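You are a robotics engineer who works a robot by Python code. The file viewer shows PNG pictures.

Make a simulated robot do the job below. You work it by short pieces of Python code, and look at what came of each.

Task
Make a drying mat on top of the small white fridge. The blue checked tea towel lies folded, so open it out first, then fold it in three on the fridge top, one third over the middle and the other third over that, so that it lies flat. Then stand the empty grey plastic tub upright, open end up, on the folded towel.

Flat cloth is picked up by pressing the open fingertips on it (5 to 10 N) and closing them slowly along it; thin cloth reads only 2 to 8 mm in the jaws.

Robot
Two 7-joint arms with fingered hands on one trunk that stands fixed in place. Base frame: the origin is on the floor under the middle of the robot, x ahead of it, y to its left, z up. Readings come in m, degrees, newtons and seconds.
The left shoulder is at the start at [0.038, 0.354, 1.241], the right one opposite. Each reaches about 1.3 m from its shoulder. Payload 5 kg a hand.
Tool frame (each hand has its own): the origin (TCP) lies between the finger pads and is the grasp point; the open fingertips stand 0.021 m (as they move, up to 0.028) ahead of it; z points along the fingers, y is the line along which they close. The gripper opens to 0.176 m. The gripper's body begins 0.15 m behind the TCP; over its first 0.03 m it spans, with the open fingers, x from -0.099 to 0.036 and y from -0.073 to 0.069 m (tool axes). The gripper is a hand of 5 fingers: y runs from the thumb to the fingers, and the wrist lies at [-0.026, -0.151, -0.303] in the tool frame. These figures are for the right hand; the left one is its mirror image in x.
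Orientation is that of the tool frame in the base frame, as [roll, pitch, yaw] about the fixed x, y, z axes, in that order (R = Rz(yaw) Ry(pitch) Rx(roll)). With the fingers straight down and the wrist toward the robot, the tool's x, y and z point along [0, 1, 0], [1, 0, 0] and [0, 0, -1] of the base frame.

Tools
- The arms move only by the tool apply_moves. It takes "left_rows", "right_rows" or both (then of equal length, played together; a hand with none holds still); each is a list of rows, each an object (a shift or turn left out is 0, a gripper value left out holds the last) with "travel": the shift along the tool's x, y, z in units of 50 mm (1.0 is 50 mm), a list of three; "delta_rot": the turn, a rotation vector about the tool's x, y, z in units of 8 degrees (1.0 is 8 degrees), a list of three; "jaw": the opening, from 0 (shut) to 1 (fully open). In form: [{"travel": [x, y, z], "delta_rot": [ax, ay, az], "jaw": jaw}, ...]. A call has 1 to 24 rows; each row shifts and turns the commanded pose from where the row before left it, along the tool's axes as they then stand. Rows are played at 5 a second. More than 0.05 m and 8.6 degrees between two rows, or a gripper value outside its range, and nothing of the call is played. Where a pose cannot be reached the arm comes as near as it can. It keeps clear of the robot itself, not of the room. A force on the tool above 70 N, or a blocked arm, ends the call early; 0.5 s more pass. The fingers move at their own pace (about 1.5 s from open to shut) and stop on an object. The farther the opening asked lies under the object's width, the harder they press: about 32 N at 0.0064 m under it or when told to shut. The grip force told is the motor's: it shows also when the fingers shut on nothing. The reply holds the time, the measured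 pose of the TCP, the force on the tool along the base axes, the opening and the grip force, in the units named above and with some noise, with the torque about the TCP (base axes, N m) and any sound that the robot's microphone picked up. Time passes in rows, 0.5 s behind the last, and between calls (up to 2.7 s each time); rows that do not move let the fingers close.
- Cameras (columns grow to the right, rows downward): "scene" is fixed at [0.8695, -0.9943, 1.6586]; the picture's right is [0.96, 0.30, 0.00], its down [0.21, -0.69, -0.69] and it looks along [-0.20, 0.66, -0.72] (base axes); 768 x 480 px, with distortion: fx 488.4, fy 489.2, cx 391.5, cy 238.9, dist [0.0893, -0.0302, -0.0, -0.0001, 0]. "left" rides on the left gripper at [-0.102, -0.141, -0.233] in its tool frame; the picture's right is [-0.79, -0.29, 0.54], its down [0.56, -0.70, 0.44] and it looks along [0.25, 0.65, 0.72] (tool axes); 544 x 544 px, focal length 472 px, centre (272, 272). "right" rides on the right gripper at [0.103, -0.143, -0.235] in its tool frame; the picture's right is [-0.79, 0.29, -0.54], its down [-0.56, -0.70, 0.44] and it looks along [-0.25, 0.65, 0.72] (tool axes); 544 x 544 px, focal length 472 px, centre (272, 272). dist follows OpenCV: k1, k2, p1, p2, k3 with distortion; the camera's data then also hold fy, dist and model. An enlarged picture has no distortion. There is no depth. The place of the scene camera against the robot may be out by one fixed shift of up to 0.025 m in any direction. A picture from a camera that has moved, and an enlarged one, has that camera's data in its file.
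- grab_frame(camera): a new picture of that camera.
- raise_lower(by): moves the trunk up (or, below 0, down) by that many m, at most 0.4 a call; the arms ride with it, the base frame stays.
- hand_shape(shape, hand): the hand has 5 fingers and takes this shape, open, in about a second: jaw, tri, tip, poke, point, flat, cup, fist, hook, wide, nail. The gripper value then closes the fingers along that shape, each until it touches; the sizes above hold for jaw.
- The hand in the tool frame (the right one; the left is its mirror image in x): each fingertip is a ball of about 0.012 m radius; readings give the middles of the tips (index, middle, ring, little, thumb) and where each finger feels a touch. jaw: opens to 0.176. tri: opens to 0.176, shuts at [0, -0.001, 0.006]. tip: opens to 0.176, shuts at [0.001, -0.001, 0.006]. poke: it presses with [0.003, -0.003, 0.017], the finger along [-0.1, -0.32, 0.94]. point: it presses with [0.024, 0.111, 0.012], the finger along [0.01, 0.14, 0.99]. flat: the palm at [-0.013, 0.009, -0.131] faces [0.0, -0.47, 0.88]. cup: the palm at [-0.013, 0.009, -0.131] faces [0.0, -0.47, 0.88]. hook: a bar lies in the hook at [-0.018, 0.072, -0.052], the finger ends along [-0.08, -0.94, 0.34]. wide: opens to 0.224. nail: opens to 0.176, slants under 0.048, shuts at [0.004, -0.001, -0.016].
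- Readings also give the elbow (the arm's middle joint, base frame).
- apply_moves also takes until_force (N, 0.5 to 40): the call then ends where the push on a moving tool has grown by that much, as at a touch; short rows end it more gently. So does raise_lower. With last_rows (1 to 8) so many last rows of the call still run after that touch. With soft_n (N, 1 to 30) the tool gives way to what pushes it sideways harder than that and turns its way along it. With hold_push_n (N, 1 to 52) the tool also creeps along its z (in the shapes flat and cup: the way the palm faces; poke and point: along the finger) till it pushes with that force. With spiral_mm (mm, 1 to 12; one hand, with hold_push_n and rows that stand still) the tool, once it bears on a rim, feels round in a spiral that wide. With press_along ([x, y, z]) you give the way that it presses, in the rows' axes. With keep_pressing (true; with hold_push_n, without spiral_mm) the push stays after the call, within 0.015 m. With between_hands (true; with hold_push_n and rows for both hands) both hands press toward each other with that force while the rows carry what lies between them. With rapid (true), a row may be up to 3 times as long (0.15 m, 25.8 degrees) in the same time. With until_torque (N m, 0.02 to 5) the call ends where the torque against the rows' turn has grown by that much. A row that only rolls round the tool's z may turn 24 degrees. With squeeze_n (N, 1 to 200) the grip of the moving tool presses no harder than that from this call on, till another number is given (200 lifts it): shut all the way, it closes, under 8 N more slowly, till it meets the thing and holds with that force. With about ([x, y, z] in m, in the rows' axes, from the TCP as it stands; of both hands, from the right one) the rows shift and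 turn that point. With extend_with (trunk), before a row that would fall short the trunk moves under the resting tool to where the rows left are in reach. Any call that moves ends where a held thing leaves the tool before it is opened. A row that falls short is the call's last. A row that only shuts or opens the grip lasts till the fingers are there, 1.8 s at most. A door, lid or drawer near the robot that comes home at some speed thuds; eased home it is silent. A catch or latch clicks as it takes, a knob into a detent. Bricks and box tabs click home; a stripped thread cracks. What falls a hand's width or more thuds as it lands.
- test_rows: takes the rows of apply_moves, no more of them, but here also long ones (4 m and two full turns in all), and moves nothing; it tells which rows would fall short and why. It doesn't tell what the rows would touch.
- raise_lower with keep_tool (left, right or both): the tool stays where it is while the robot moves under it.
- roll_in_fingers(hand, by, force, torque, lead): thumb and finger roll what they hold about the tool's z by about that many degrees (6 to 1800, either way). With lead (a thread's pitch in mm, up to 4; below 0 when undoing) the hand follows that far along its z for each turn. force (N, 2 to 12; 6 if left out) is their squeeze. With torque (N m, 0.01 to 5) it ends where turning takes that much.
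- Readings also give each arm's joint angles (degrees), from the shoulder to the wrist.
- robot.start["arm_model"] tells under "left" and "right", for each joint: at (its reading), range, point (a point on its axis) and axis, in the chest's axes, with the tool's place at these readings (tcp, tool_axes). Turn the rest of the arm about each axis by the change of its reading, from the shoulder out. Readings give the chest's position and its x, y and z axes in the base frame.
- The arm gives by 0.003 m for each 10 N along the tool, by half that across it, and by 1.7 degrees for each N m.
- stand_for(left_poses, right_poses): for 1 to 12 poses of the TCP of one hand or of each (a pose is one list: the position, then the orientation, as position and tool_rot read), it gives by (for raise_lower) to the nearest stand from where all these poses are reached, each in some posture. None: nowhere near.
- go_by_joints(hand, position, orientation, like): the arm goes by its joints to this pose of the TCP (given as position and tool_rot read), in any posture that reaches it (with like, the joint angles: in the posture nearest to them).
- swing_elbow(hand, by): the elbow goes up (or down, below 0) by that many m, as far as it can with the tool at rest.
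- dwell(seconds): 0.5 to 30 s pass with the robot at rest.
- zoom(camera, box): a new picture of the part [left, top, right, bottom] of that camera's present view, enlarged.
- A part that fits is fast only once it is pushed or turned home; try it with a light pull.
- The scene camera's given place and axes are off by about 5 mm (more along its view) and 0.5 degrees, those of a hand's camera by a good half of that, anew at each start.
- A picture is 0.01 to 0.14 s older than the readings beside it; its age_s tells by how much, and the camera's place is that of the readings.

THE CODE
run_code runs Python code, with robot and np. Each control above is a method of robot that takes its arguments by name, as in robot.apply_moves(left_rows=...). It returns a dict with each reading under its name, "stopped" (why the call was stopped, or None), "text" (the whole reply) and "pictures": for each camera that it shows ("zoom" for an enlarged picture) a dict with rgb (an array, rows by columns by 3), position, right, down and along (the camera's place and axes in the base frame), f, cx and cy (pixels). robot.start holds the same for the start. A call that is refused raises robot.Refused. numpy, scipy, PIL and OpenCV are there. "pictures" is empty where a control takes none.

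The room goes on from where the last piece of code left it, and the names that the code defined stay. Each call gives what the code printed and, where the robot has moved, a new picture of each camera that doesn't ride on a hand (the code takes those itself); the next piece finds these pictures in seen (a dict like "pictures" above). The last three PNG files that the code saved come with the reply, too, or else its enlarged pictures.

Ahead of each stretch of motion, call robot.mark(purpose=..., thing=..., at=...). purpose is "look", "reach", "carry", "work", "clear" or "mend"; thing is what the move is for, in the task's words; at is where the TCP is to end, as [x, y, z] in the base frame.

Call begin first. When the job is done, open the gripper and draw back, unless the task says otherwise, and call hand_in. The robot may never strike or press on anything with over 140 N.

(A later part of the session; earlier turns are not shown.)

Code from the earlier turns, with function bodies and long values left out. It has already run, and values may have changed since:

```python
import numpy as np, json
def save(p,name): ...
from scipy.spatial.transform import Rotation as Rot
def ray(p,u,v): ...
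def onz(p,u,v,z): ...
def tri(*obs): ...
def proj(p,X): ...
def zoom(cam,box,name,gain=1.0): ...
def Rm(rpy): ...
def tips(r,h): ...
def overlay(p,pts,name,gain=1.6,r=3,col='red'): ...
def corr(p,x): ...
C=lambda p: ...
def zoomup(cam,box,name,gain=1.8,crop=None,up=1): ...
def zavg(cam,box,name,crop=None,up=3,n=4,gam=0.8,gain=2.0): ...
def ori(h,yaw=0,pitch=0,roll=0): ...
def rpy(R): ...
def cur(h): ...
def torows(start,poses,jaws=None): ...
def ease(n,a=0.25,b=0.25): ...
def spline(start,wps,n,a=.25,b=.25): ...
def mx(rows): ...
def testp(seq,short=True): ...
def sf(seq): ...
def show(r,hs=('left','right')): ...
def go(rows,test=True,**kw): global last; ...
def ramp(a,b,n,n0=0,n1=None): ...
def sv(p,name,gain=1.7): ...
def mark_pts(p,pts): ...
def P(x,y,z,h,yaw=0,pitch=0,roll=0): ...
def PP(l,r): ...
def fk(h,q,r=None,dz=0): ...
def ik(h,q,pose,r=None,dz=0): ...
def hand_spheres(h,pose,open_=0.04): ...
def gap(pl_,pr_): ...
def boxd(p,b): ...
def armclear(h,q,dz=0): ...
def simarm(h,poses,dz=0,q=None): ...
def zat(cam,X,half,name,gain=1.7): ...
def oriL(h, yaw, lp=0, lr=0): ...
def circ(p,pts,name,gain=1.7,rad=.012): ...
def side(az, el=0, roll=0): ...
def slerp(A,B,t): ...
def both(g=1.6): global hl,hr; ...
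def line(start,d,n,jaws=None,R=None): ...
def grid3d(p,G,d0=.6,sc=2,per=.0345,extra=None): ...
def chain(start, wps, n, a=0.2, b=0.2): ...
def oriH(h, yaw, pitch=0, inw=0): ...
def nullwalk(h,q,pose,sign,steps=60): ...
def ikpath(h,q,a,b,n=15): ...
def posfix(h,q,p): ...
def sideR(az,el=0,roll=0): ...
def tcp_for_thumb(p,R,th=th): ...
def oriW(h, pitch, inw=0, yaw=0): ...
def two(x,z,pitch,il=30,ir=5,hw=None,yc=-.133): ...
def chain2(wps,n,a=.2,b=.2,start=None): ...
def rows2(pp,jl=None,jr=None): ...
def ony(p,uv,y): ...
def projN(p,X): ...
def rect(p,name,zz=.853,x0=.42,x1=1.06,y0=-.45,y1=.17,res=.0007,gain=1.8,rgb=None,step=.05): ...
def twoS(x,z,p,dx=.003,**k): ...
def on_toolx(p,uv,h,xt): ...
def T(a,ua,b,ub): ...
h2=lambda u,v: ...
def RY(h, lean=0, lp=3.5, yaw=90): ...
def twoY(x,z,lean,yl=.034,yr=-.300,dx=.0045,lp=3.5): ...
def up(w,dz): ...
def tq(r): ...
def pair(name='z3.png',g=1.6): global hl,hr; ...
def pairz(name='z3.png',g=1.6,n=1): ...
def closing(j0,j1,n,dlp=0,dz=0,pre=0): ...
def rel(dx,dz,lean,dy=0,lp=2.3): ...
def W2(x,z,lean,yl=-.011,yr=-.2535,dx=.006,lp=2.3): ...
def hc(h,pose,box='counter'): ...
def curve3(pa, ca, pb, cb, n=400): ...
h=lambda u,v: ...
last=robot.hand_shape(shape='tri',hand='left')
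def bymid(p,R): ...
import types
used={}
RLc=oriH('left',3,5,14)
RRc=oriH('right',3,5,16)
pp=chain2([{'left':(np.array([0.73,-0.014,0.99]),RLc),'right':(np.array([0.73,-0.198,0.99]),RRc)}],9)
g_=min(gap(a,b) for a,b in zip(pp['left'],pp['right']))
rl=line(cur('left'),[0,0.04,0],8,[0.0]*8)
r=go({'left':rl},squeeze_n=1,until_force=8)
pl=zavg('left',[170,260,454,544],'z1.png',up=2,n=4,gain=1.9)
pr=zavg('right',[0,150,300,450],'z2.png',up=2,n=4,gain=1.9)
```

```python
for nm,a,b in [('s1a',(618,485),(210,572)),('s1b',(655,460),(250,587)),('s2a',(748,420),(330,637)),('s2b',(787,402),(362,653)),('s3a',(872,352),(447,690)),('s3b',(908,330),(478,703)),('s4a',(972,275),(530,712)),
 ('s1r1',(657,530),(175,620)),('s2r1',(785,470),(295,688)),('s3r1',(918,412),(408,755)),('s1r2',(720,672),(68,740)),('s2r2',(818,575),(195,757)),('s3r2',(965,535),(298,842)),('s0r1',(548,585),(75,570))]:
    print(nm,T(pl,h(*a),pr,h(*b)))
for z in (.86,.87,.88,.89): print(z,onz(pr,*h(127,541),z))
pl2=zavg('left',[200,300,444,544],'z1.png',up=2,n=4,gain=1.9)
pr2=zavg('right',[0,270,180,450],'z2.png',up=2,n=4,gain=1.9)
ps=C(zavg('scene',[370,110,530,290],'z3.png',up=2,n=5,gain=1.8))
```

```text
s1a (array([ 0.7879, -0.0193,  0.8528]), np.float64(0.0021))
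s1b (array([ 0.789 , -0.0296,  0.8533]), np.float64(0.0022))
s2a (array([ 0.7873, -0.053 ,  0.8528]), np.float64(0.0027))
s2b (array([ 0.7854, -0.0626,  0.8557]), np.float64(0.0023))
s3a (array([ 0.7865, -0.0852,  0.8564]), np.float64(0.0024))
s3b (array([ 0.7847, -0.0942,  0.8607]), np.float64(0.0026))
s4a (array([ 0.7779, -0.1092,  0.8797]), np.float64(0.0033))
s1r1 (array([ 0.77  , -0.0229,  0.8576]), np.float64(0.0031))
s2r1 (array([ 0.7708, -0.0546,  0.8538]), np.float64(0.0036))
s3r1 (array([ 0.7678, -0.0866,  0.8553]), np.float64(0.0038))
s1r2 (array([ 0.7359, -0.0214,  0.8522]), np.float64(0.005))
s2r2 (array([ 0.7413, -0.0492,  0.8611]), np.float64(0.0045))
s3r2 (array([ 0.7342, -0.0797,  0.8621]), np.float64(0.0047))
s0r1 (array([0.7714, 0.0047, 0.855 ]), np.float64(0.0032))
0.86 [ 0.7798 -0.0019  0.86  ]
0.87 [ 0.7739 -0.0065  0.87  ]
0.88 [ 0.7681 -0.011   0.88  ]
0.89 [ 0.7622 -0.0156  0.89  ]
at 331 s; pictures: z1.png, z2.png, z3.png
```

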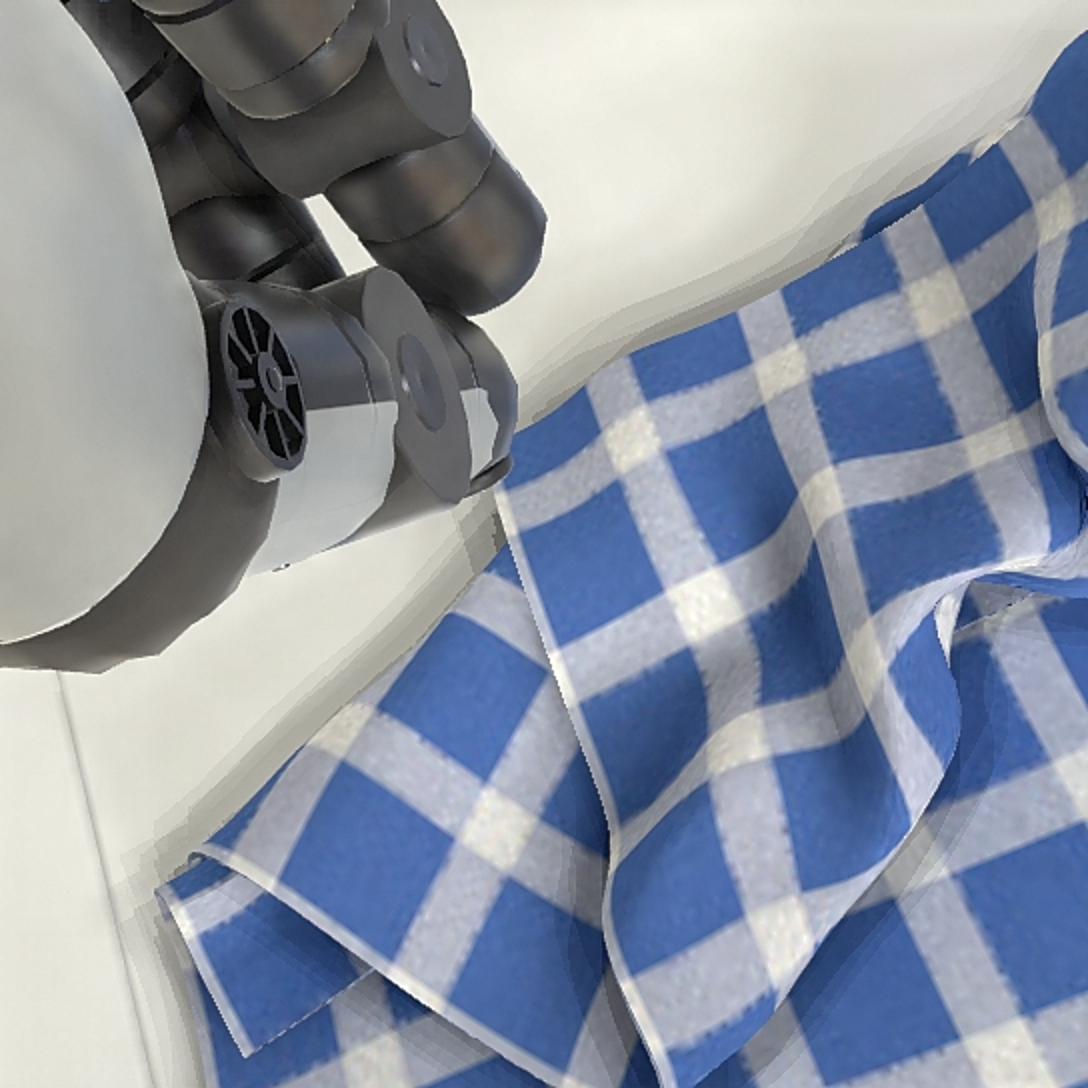

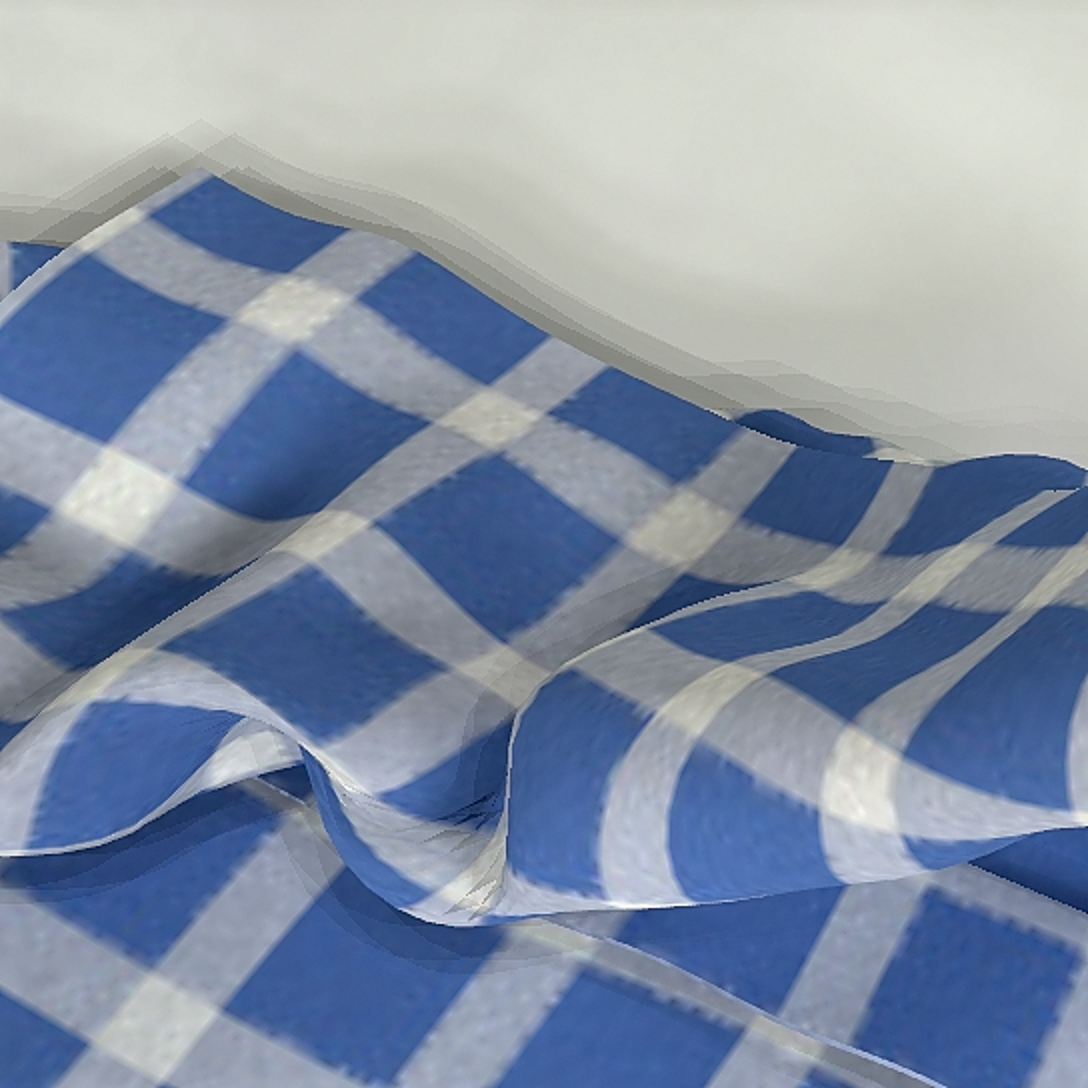

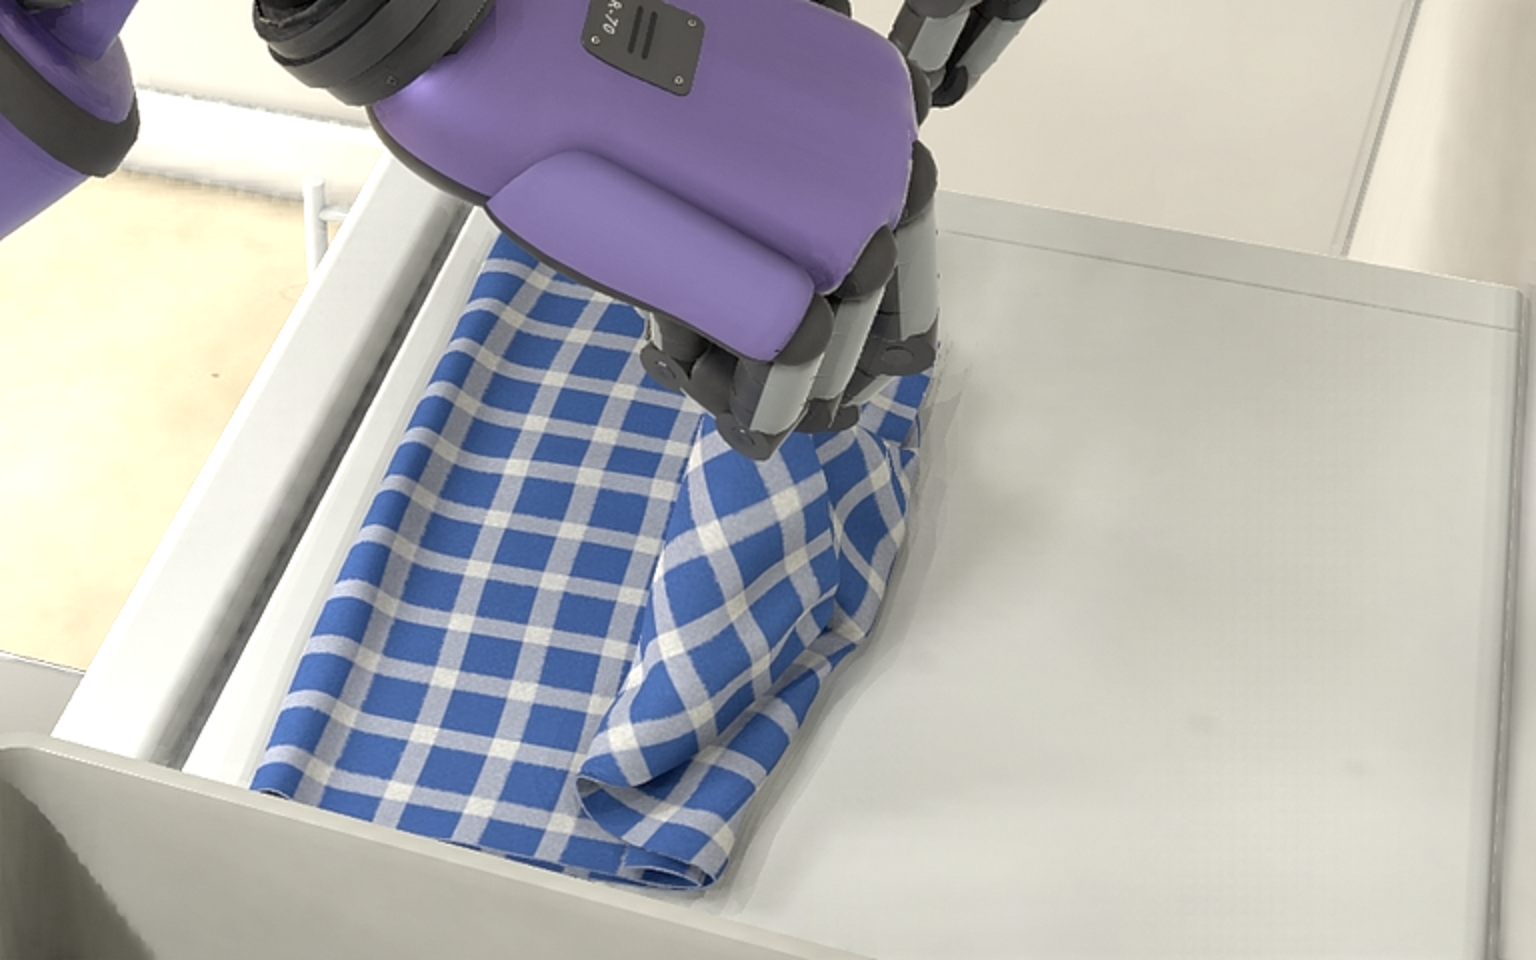

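```python
pl3=zavg('left',[330,380,494,544],'z1.png',up=2,n=4,gain=1.9)
pr3=zavg('right',[0,330,214,544],'z2.png',up=2,n=4,gain=1.9)
for pit,inw,yaw in [(20,0,55),(15,0,55),(20,5,45)]:
    R_=oriH('left',yaw,pit,inw)
    th=np.array([0.0007,-0.0315,0.0046])
    for p in ([0.768,-0.014,0.895],[0.88,0.05,0.865]):
        po=(np.array(p)-R_@th,R_);print((yaw,pit,inw),round(gap(po,cur('right')),3),end=' ');testp([{'left':po}])
testp([{'right':(np.array([0.875,-0.193,0.925]),oriH('right',3,5,16))}])
```

```text
(55, 20, 0) 0.094 every row is in reach
(55, 20, 0) 0.195 every row is in reach
(55, 15, 0) 0.087 every row is in reach
(55, 15, 0) 0.192 every row is in reach
(45, 20, 5) 0.105 every row is in reach
(45, 20, 5) 0.208 every row is in reach
every row is in reach
at 331 s; pictures: scene, z1.png, z2.png
```

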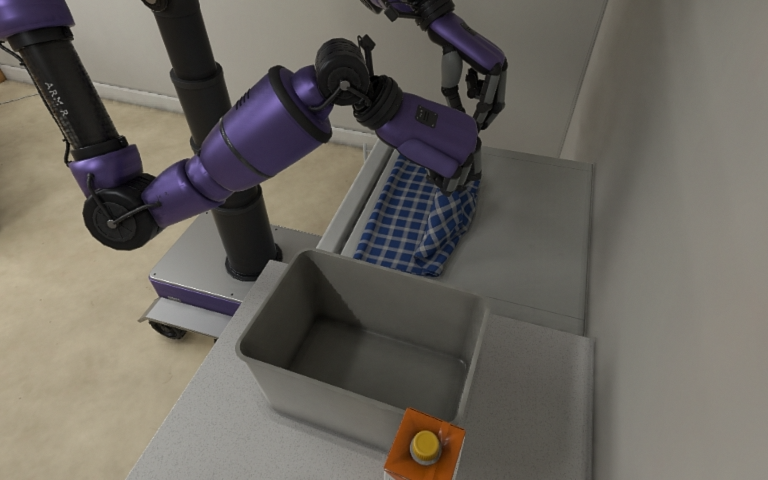

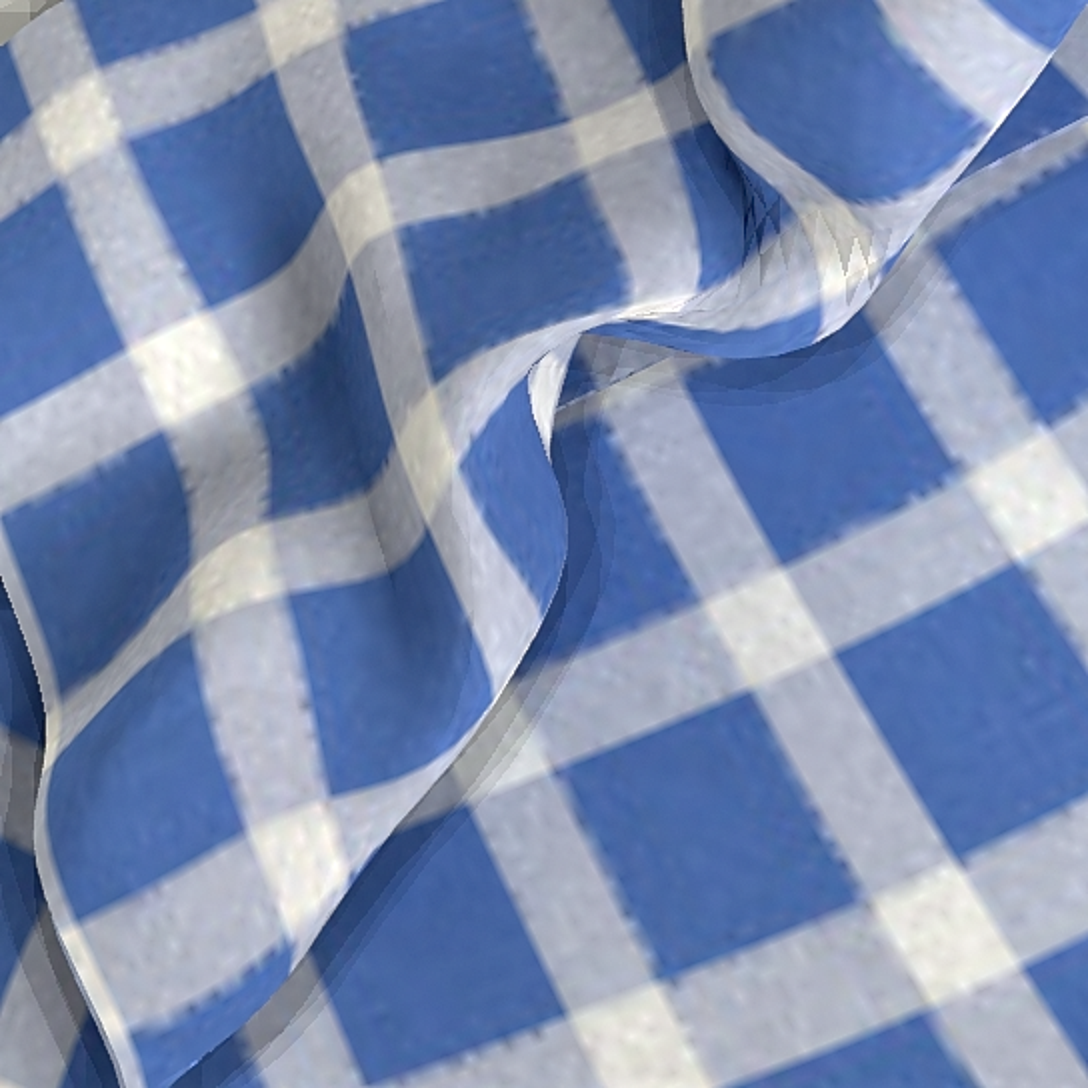

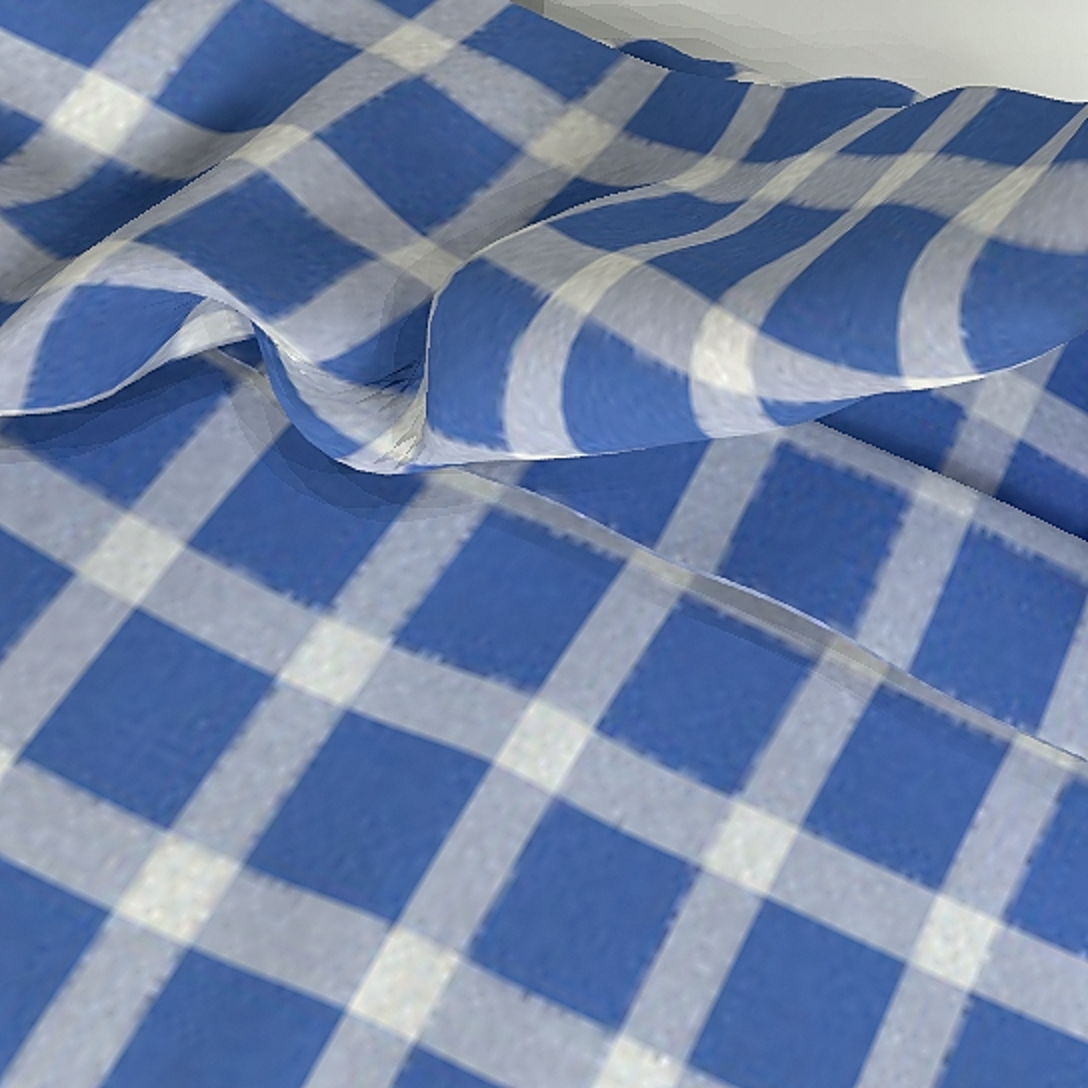

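```python
for a,b in [((765,625),(132,555)),((1030,495),(335,660)),((950,925),(175,890))]:
    print(T(pl3,h(*a),pr3,h(*b)),onz(pl3,*h(*a),.854),onz(pr3,*h(*b),.854))
for z in (.86,.865,.87):
    print(z,'s1a',onz(pl2,*h(585,385),z),onz(pr2,*h(348,230),z),'corner',onz(pr2,*h(203,168),z),'fold at side',onz(pl2,*h(508,543),z-.006),'fold',onz(pl2,*h(345,708),z-.006))
```

```text
(array([ 0.6843, -0.0669,  0.8421]), np.float64(0.0044)) [ 0.6829 -0.0659  0.854 ] [ 0.6784 -0.0703  0.854 ]
(array([ 0.6848, -0.1003,  0.8399]), np.float64(0.0045)) [ 0.6828 -0.098   0.854 ] [ 0.6781 -0.103   0.854 ]
(array([ 0.6766, -0.0783,  0.7194]), np.float64(0.0064)) [ 0.6501 -0.0663  0.854 ] [ 0.6442 -0.1027  0.854 ]
0.86 s1a [ 0.7851 -0.0195  0.86  ] [ 0.782  -0.0223  0.86  ] corner [ 0.7803 -0.0001  0.86  ] fold at side [0.7658 0.0073 0.854 ] fold [0.751  0.0477 0.854 ]
0.865 s1a [ 0.7822 -0.0197  0.865 ] [ 0.779  -0.0243  0.865 ] corner [ 0.7774 -0.0024  0.865 ] fold at side [0.7632 0.0067 0.859 ] fold [0.7485 0.0467 0.859 ]
0.87 s1a [ 0.7792 -0.0199  0.87  ] [ 0.7761 -0.0263  0.87  ] corner [ 0.7745 -0.0047  0.87  ] fold at side [0.7605 0.0062 0.864 ] fold [0.746  0.0456 0.864 ]
at 331 s; pictures: none, as the robot has not moved
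```

```python
RD=oriH('left',50,18,3)
th=np.array([0.0007,-0.0315,0.0046])
tg=(np.array([0.769,-0.010,0.90])-RD@th,RD)
poses=chain(cur('left'),[tg],12)
rl=torows(cur('left'),poses,ramp(0,0.2,12,0,6));print(mx(rl),min(gap(p,cur('right')) for p in poses))
robot.mark(purpose='mend',thing='blue checked tea towel',at=[float(v) for v in tg[0]])
r=go({'left':rl},squeeze_n=15);show(r);print(tips(r,'left'),r['left_fingertips'])
pair()
pl=zavg('left',[220,300,440,520],'z1.png',up=2,n=4,gain=1.9)
pr=zavg('right',[0,220,180,400],'z2.png',up=2,n=4,gain=1.9)
```

```text
(np.float64(0.21), np.float64(0.62)) 0.06598145996671026
t 334.0 stopped None
left [0.7891, -0.0314, 0.9162] [161.7, 2.5, 39.2] F [0.4, -0.5, 0.7] w 0.0357 gf 0.1 elb [0.3753, 0.5446, 1.1764]
right [0.7301, -0.1958, 0.9898] [174.8, -15.6, 94.6] F [-0.5, 1.0, -0.7] w 0.0 gf 14.8 elb [0.1912, -0.5033, 1.0347]
[[ 0.7967 -0.0644  0.9198]
 [ 0.8214 -0.044   0.9196]
 [ 0.7999  0.0313  1.0018]
 [ 0.8104  0.0483  1.0111]
 [ 0.7704 -0.0096  0.902 ]] [[-0.0151, 0.0298, 0.0068], [0.0169, 0.0299, 0.0055], [0.0442, -0.0121, -0.0963], [0.0627, -0.0152, -0.108], [-0.0001, -0.0317, 0.0045]]
at 334 s; pictures: scene, z3.png, z1.png, z2.png
```

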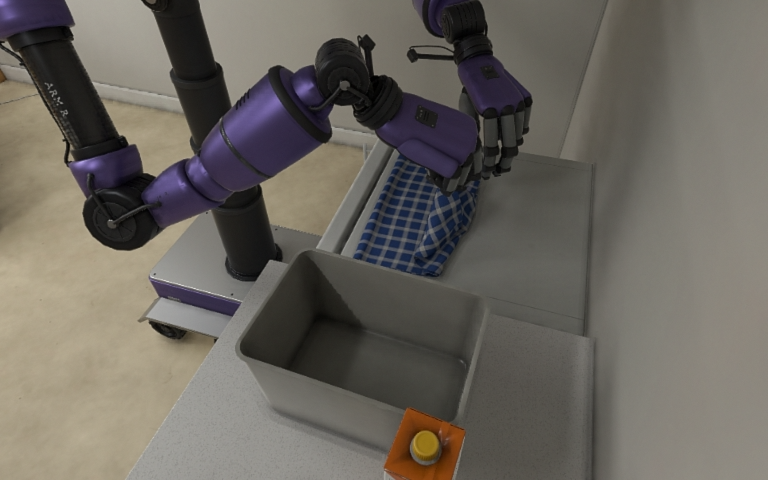

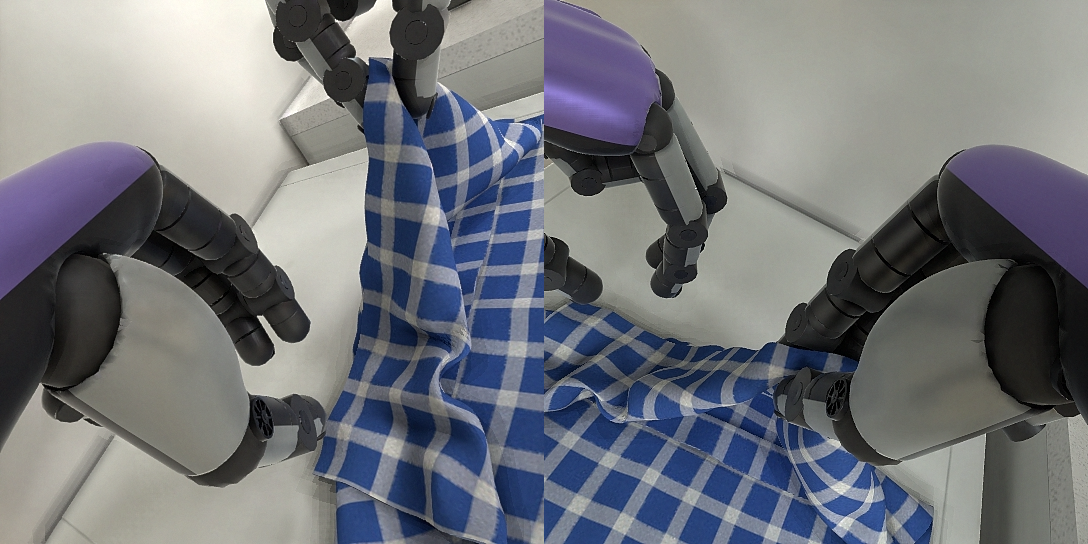

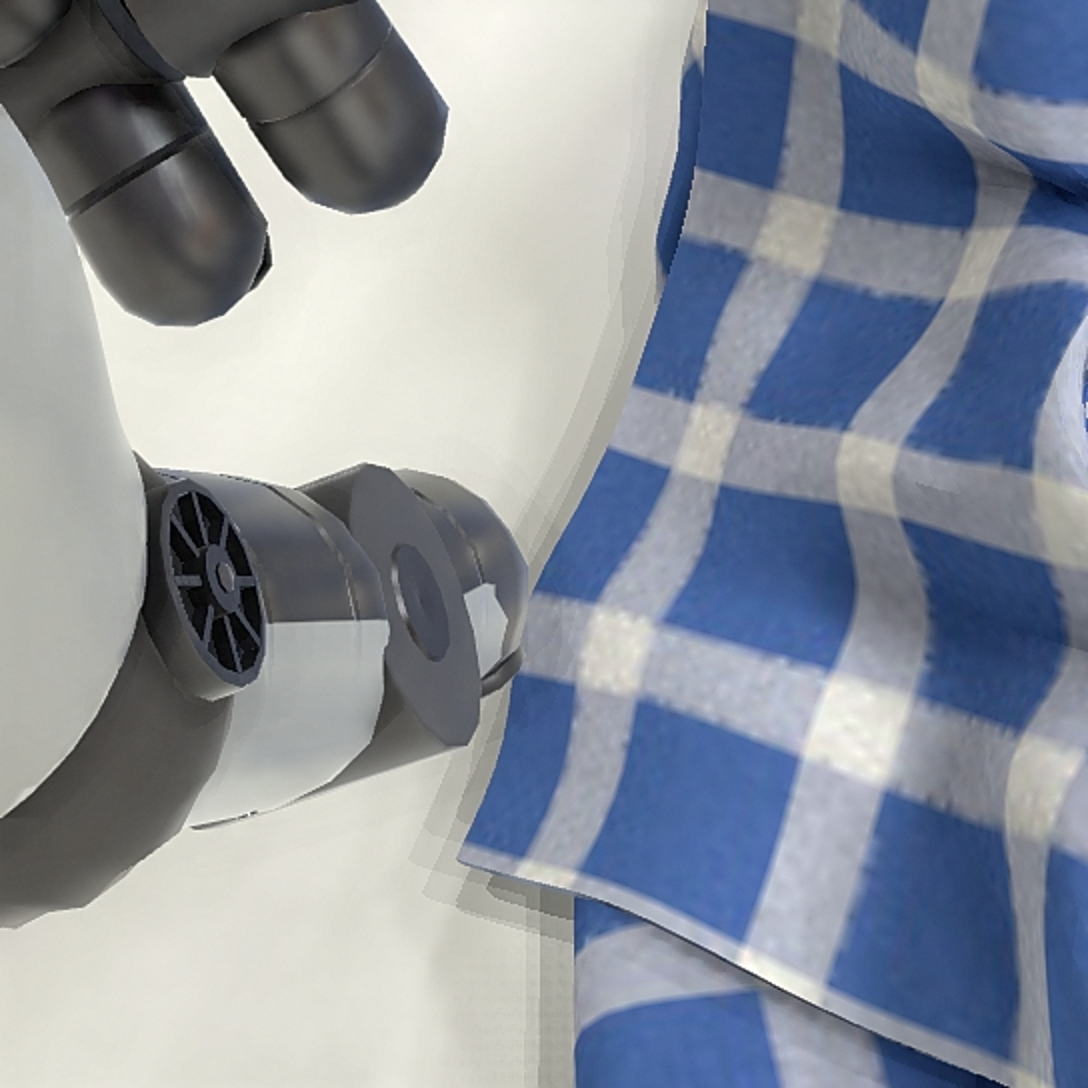

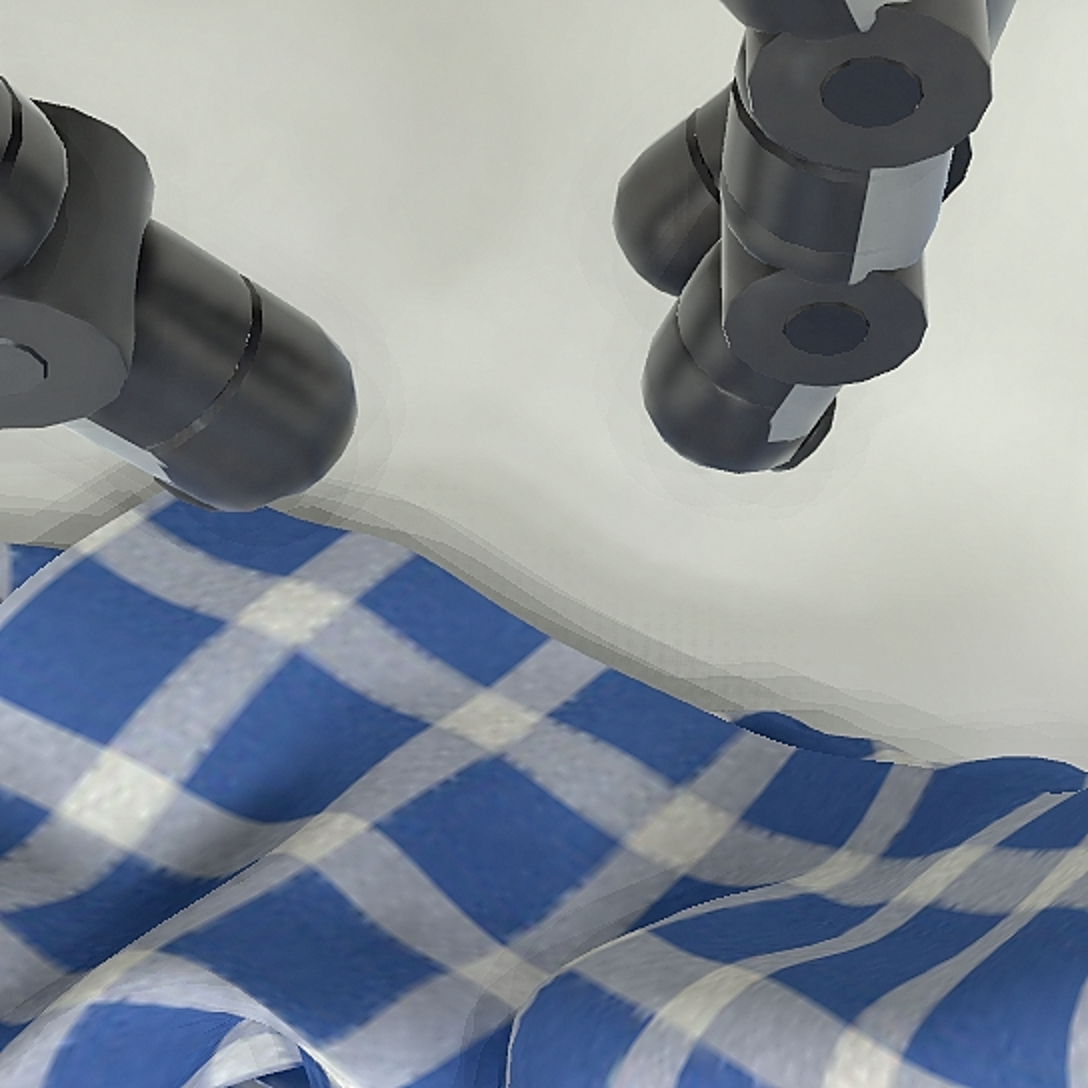

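```python
print('corner',T(pl,h(459,857),pr2,h(203,168)))
for nm,a,b in [('s1a',(512,672),(345,532)),('s1b',(532,592),(415,553)),('s1r1',(617,652),(293,610)),('s2b',(635,387),(610,670)),('index',(357,122),(735,380)),('middle',(172,228),(693,215)),('thumb',(442,556),(252,405))]:
    print(nm,T(pl,h(*a),pr,h(*b)))
print(tips(last,'left')[[0,1,4]])
for z in (.856,.862): print('fold',onz(pl,*h(576,900),z),onz(pl,*h(578,1080),z))
```

```text
corner (array([0.7825, 0.0015, 0.8571]), np.float64(0.0009))
s1a (array([ 0.7826, -0.0218,  0.8604]), np.float64(0.0019))
s1b (array([ 0.7837, -0.0323,  0.8618]), np.float64(0.0015))
s1r1 (array([ 0.7656, -0.0256,  0.8641]), np.float64(0.0014))
s2b (array([ 0.7823, -0.065 ,  0.86  ]), np.float64(0.0017))
index (array([ 0.7973, -0.0692,  0.9146]), np.float64(0.0006))
middle (array([ 0.8183, -0.0497,  0.9166]), np.float64(0.0014))
thumb (array([ 0.767 , -0.0179,  0.9006]), np.float64(0.0022))
[[ 0.7967 -0.0644  0.9198]
 [ 0.8214 -0.044   0.9196]
 [ 0.7704 -0.0096  0.902 ]]
fold [0.7652 0.0021 0.856 ] [0.7563 0.0208 0.856 ]
fold [0.7606 0.0037 0.862 ] [0.7519 0.022  0.862 ]
at 334 s; pictures: none, as the robot has not moved
```

```python
t0=tips(last,'left')[4]
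d=np.array([0.773,-0.007,0.858])-t0
pc=cur('left')
poses=[(pc[0]+np.array([d[0]*min(1,(i+1)/3),d[1]*min(1,(i+1)/3),d[2]*(i+1)/11]),RD) for i in range(11)]
r=go({'left':torows(pc,poses)},until_force=3);show(r);print(tips(r,'left')[[0,1,4]],r['left_fingertips'][4])
pair()
pl=zavg('left',[220,300,440,520],'z1.png',up=2,n=3,gain=1.9)
pr=zavg('right',[0,220,180,400],'z2.png',up=2,n=3,gain=1.9)
```

```text
t 336.6 stopped stopped in row 10 (left hand): the force on the tool changed by as much as was asked; the commanded pose now lies on the row's line, as far along as the tool got
left [0.7899, -0.0291, 0.8843] [161.9, 3.0, 39.2] F [-0.1, 0.2, -0.7] w 0.0356 gf 0.1 elb [0.3673, 0.5406, 1.1646]
right [0.73, -0.1957, 0.9898] [174.8, -15.6, 94.6] F [-0.5, 0.2, 0.3] w 0.0 gf 15.1 elb [0.1912, -0.5033, 1.0347]
[[ 0.7976 -0.0621  0.8879]
 [ 0.8222 -0.0416  0.8875]
 [ 0.7711 -0.0074  0.8702]] [-0.0001, -0.0317, 0.0045]
at 337 s; pictures: scene, z3.png, z1.png, z2.png
```

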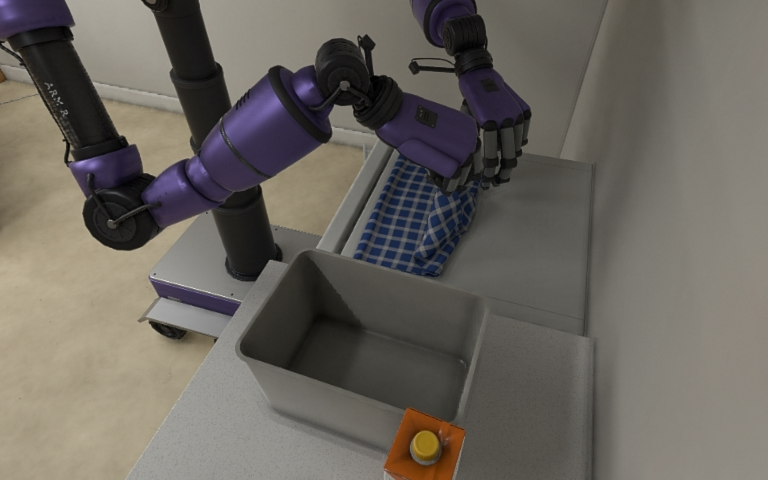

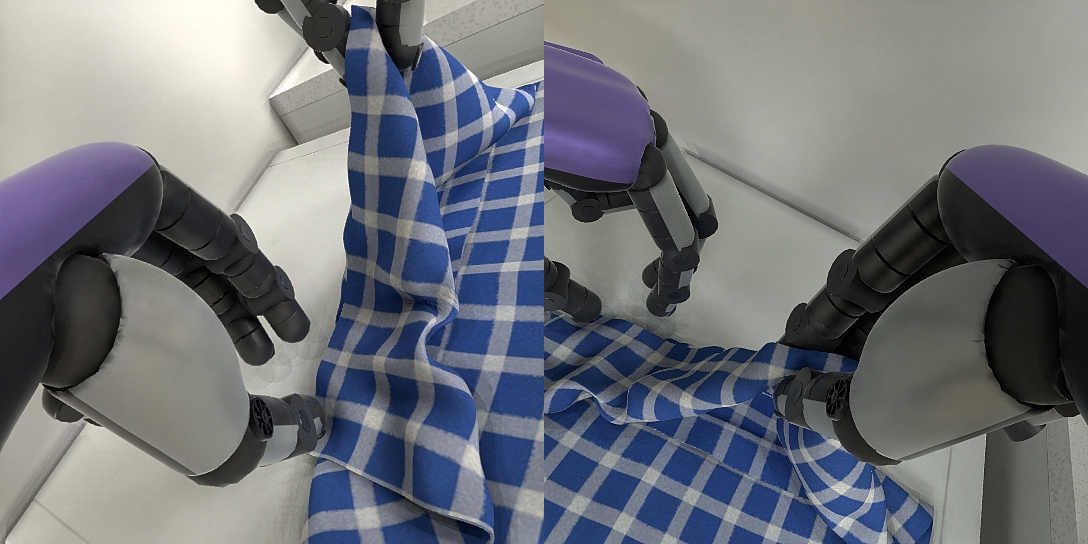

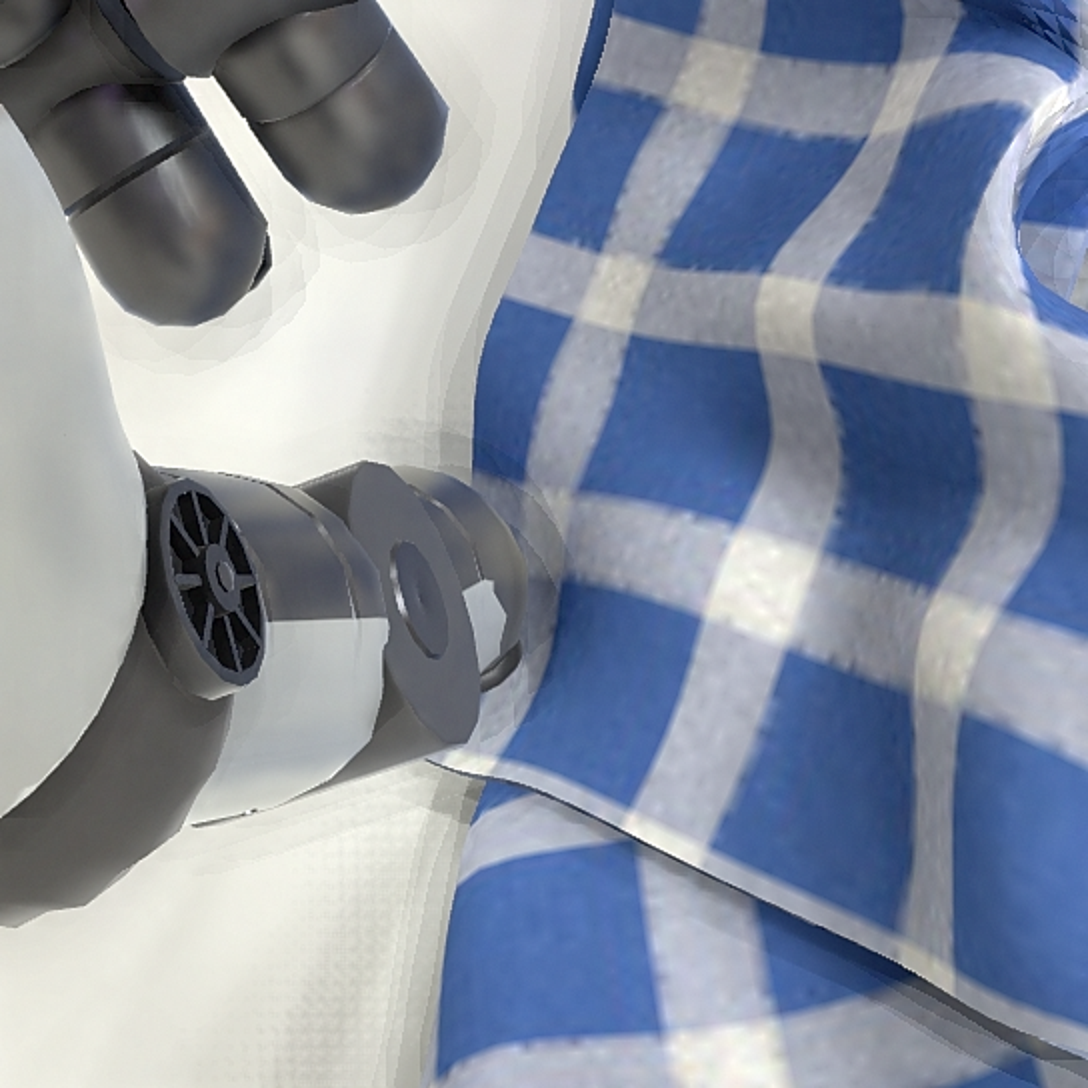

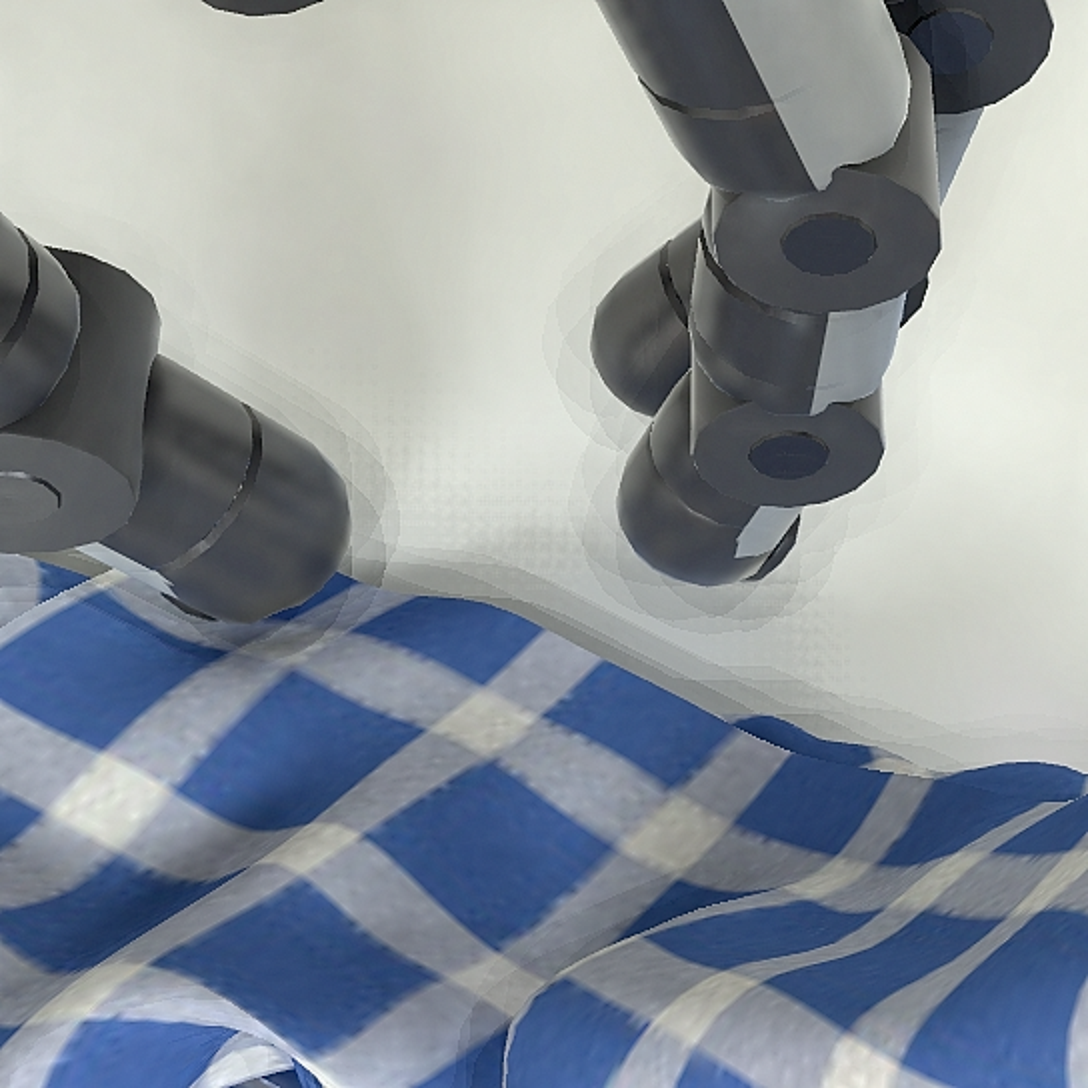

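```python
pc=cur('left')
rl=line(pc,[0.035,0.018,0],6)
rl=[{'travel':[0,0,0]}]*2+rl
dn=[float(v) for v in pc[1].T@np.array([0,0,-1.])]
robot.mark(purpose='mend',thing='blue checked tea towel',at=[0.90,0.03,0.883])
r=go({'left':rl},hold_push_n=3,press_along=dn);show(r);print(tips(r,'left')[[0,1,4]],r['left_fingertips'][4])
pair()
pl=zavg('left',[220,244,520,544],'z1.png',up=2,n=3,gain=1.9)
```

```text
t 338.7 stopped None
left [0.8245, -0.012, 0.882] [162.2, 3.3, 39.2] F [-1.1, 0.1, 4.0] w 0.036 gf 0.1 elb [0.3836, 0.5374, 1.1856]
right [0.7299, -0.1957, 0.9897] [174.7, -15.5, 94.6] F [0.0, 0.8, -0.1] w 0.0 gf 14.9 elb [0.1912, -0.5033, 1.0347]
[[ 0.8322 -0.045   0.8855]
 [ 0.8568 -0.0246  0.8849]
 [ 0.8054  0.0074  0.8689]] [-0.0018, -0.0299, 0.0043]
at 339 s; pictures: scene, z3.png, z1.png
```

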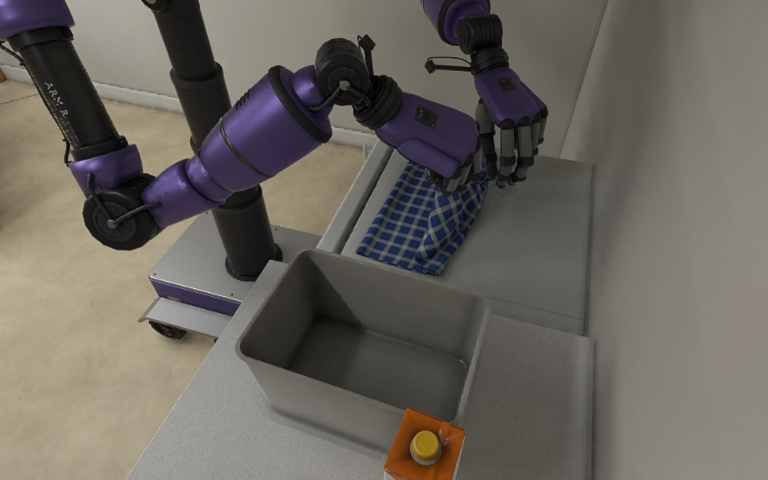

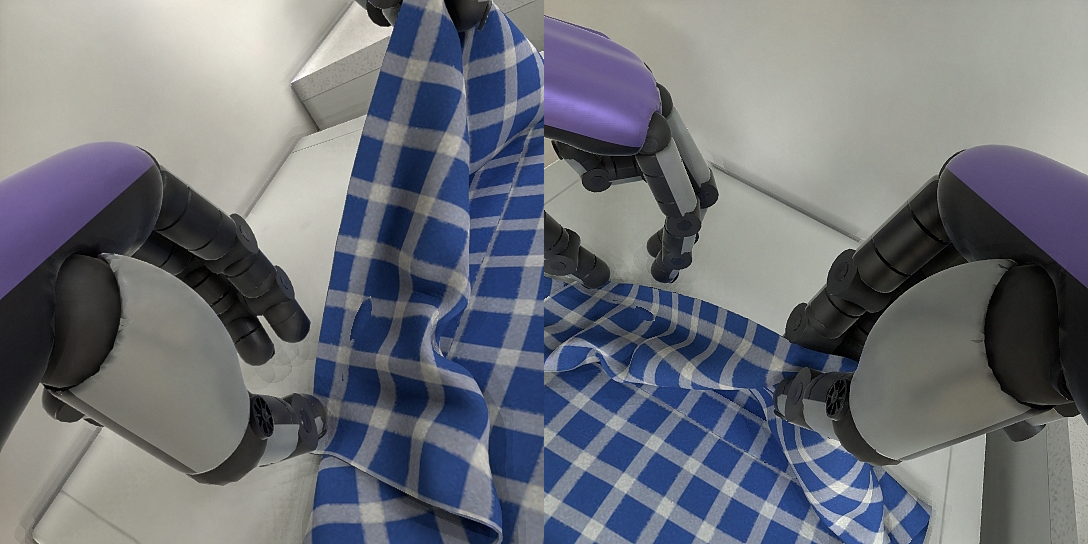

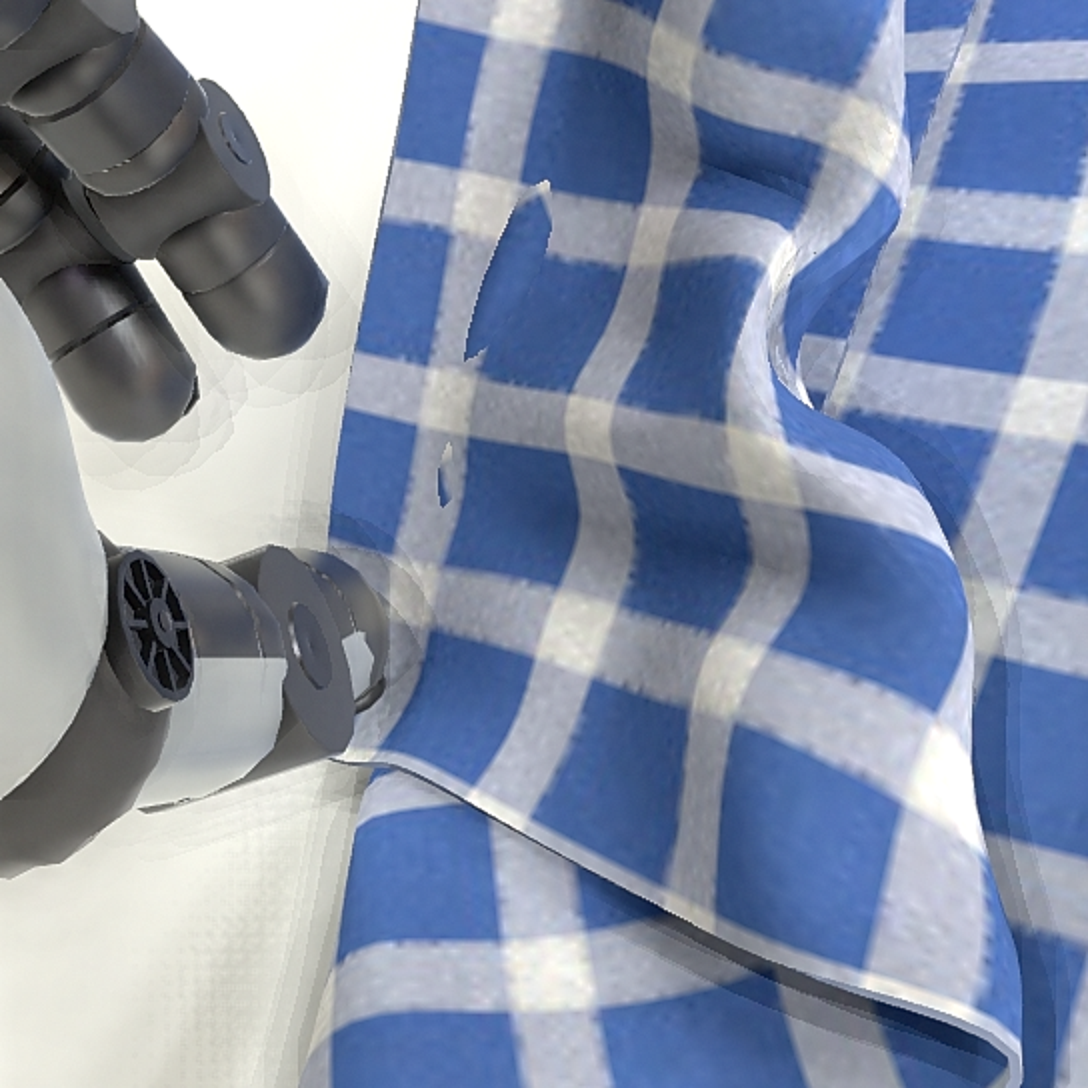

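```python
pl=zavg('left',[280,130,580-36,130+264],'z1.png',up=2,n=4,gain=1.9)
pr=zavg('right',[0,230,260,490],'z2.png',up=2,n=4,gain=1.9)
ps=C(zavg('scene',[350,115,530,285],'z3.png',up=2,n=5,gain=1.8))
```

```text
at 339 s; pictures: z1.png, z2.png, z3.png
```

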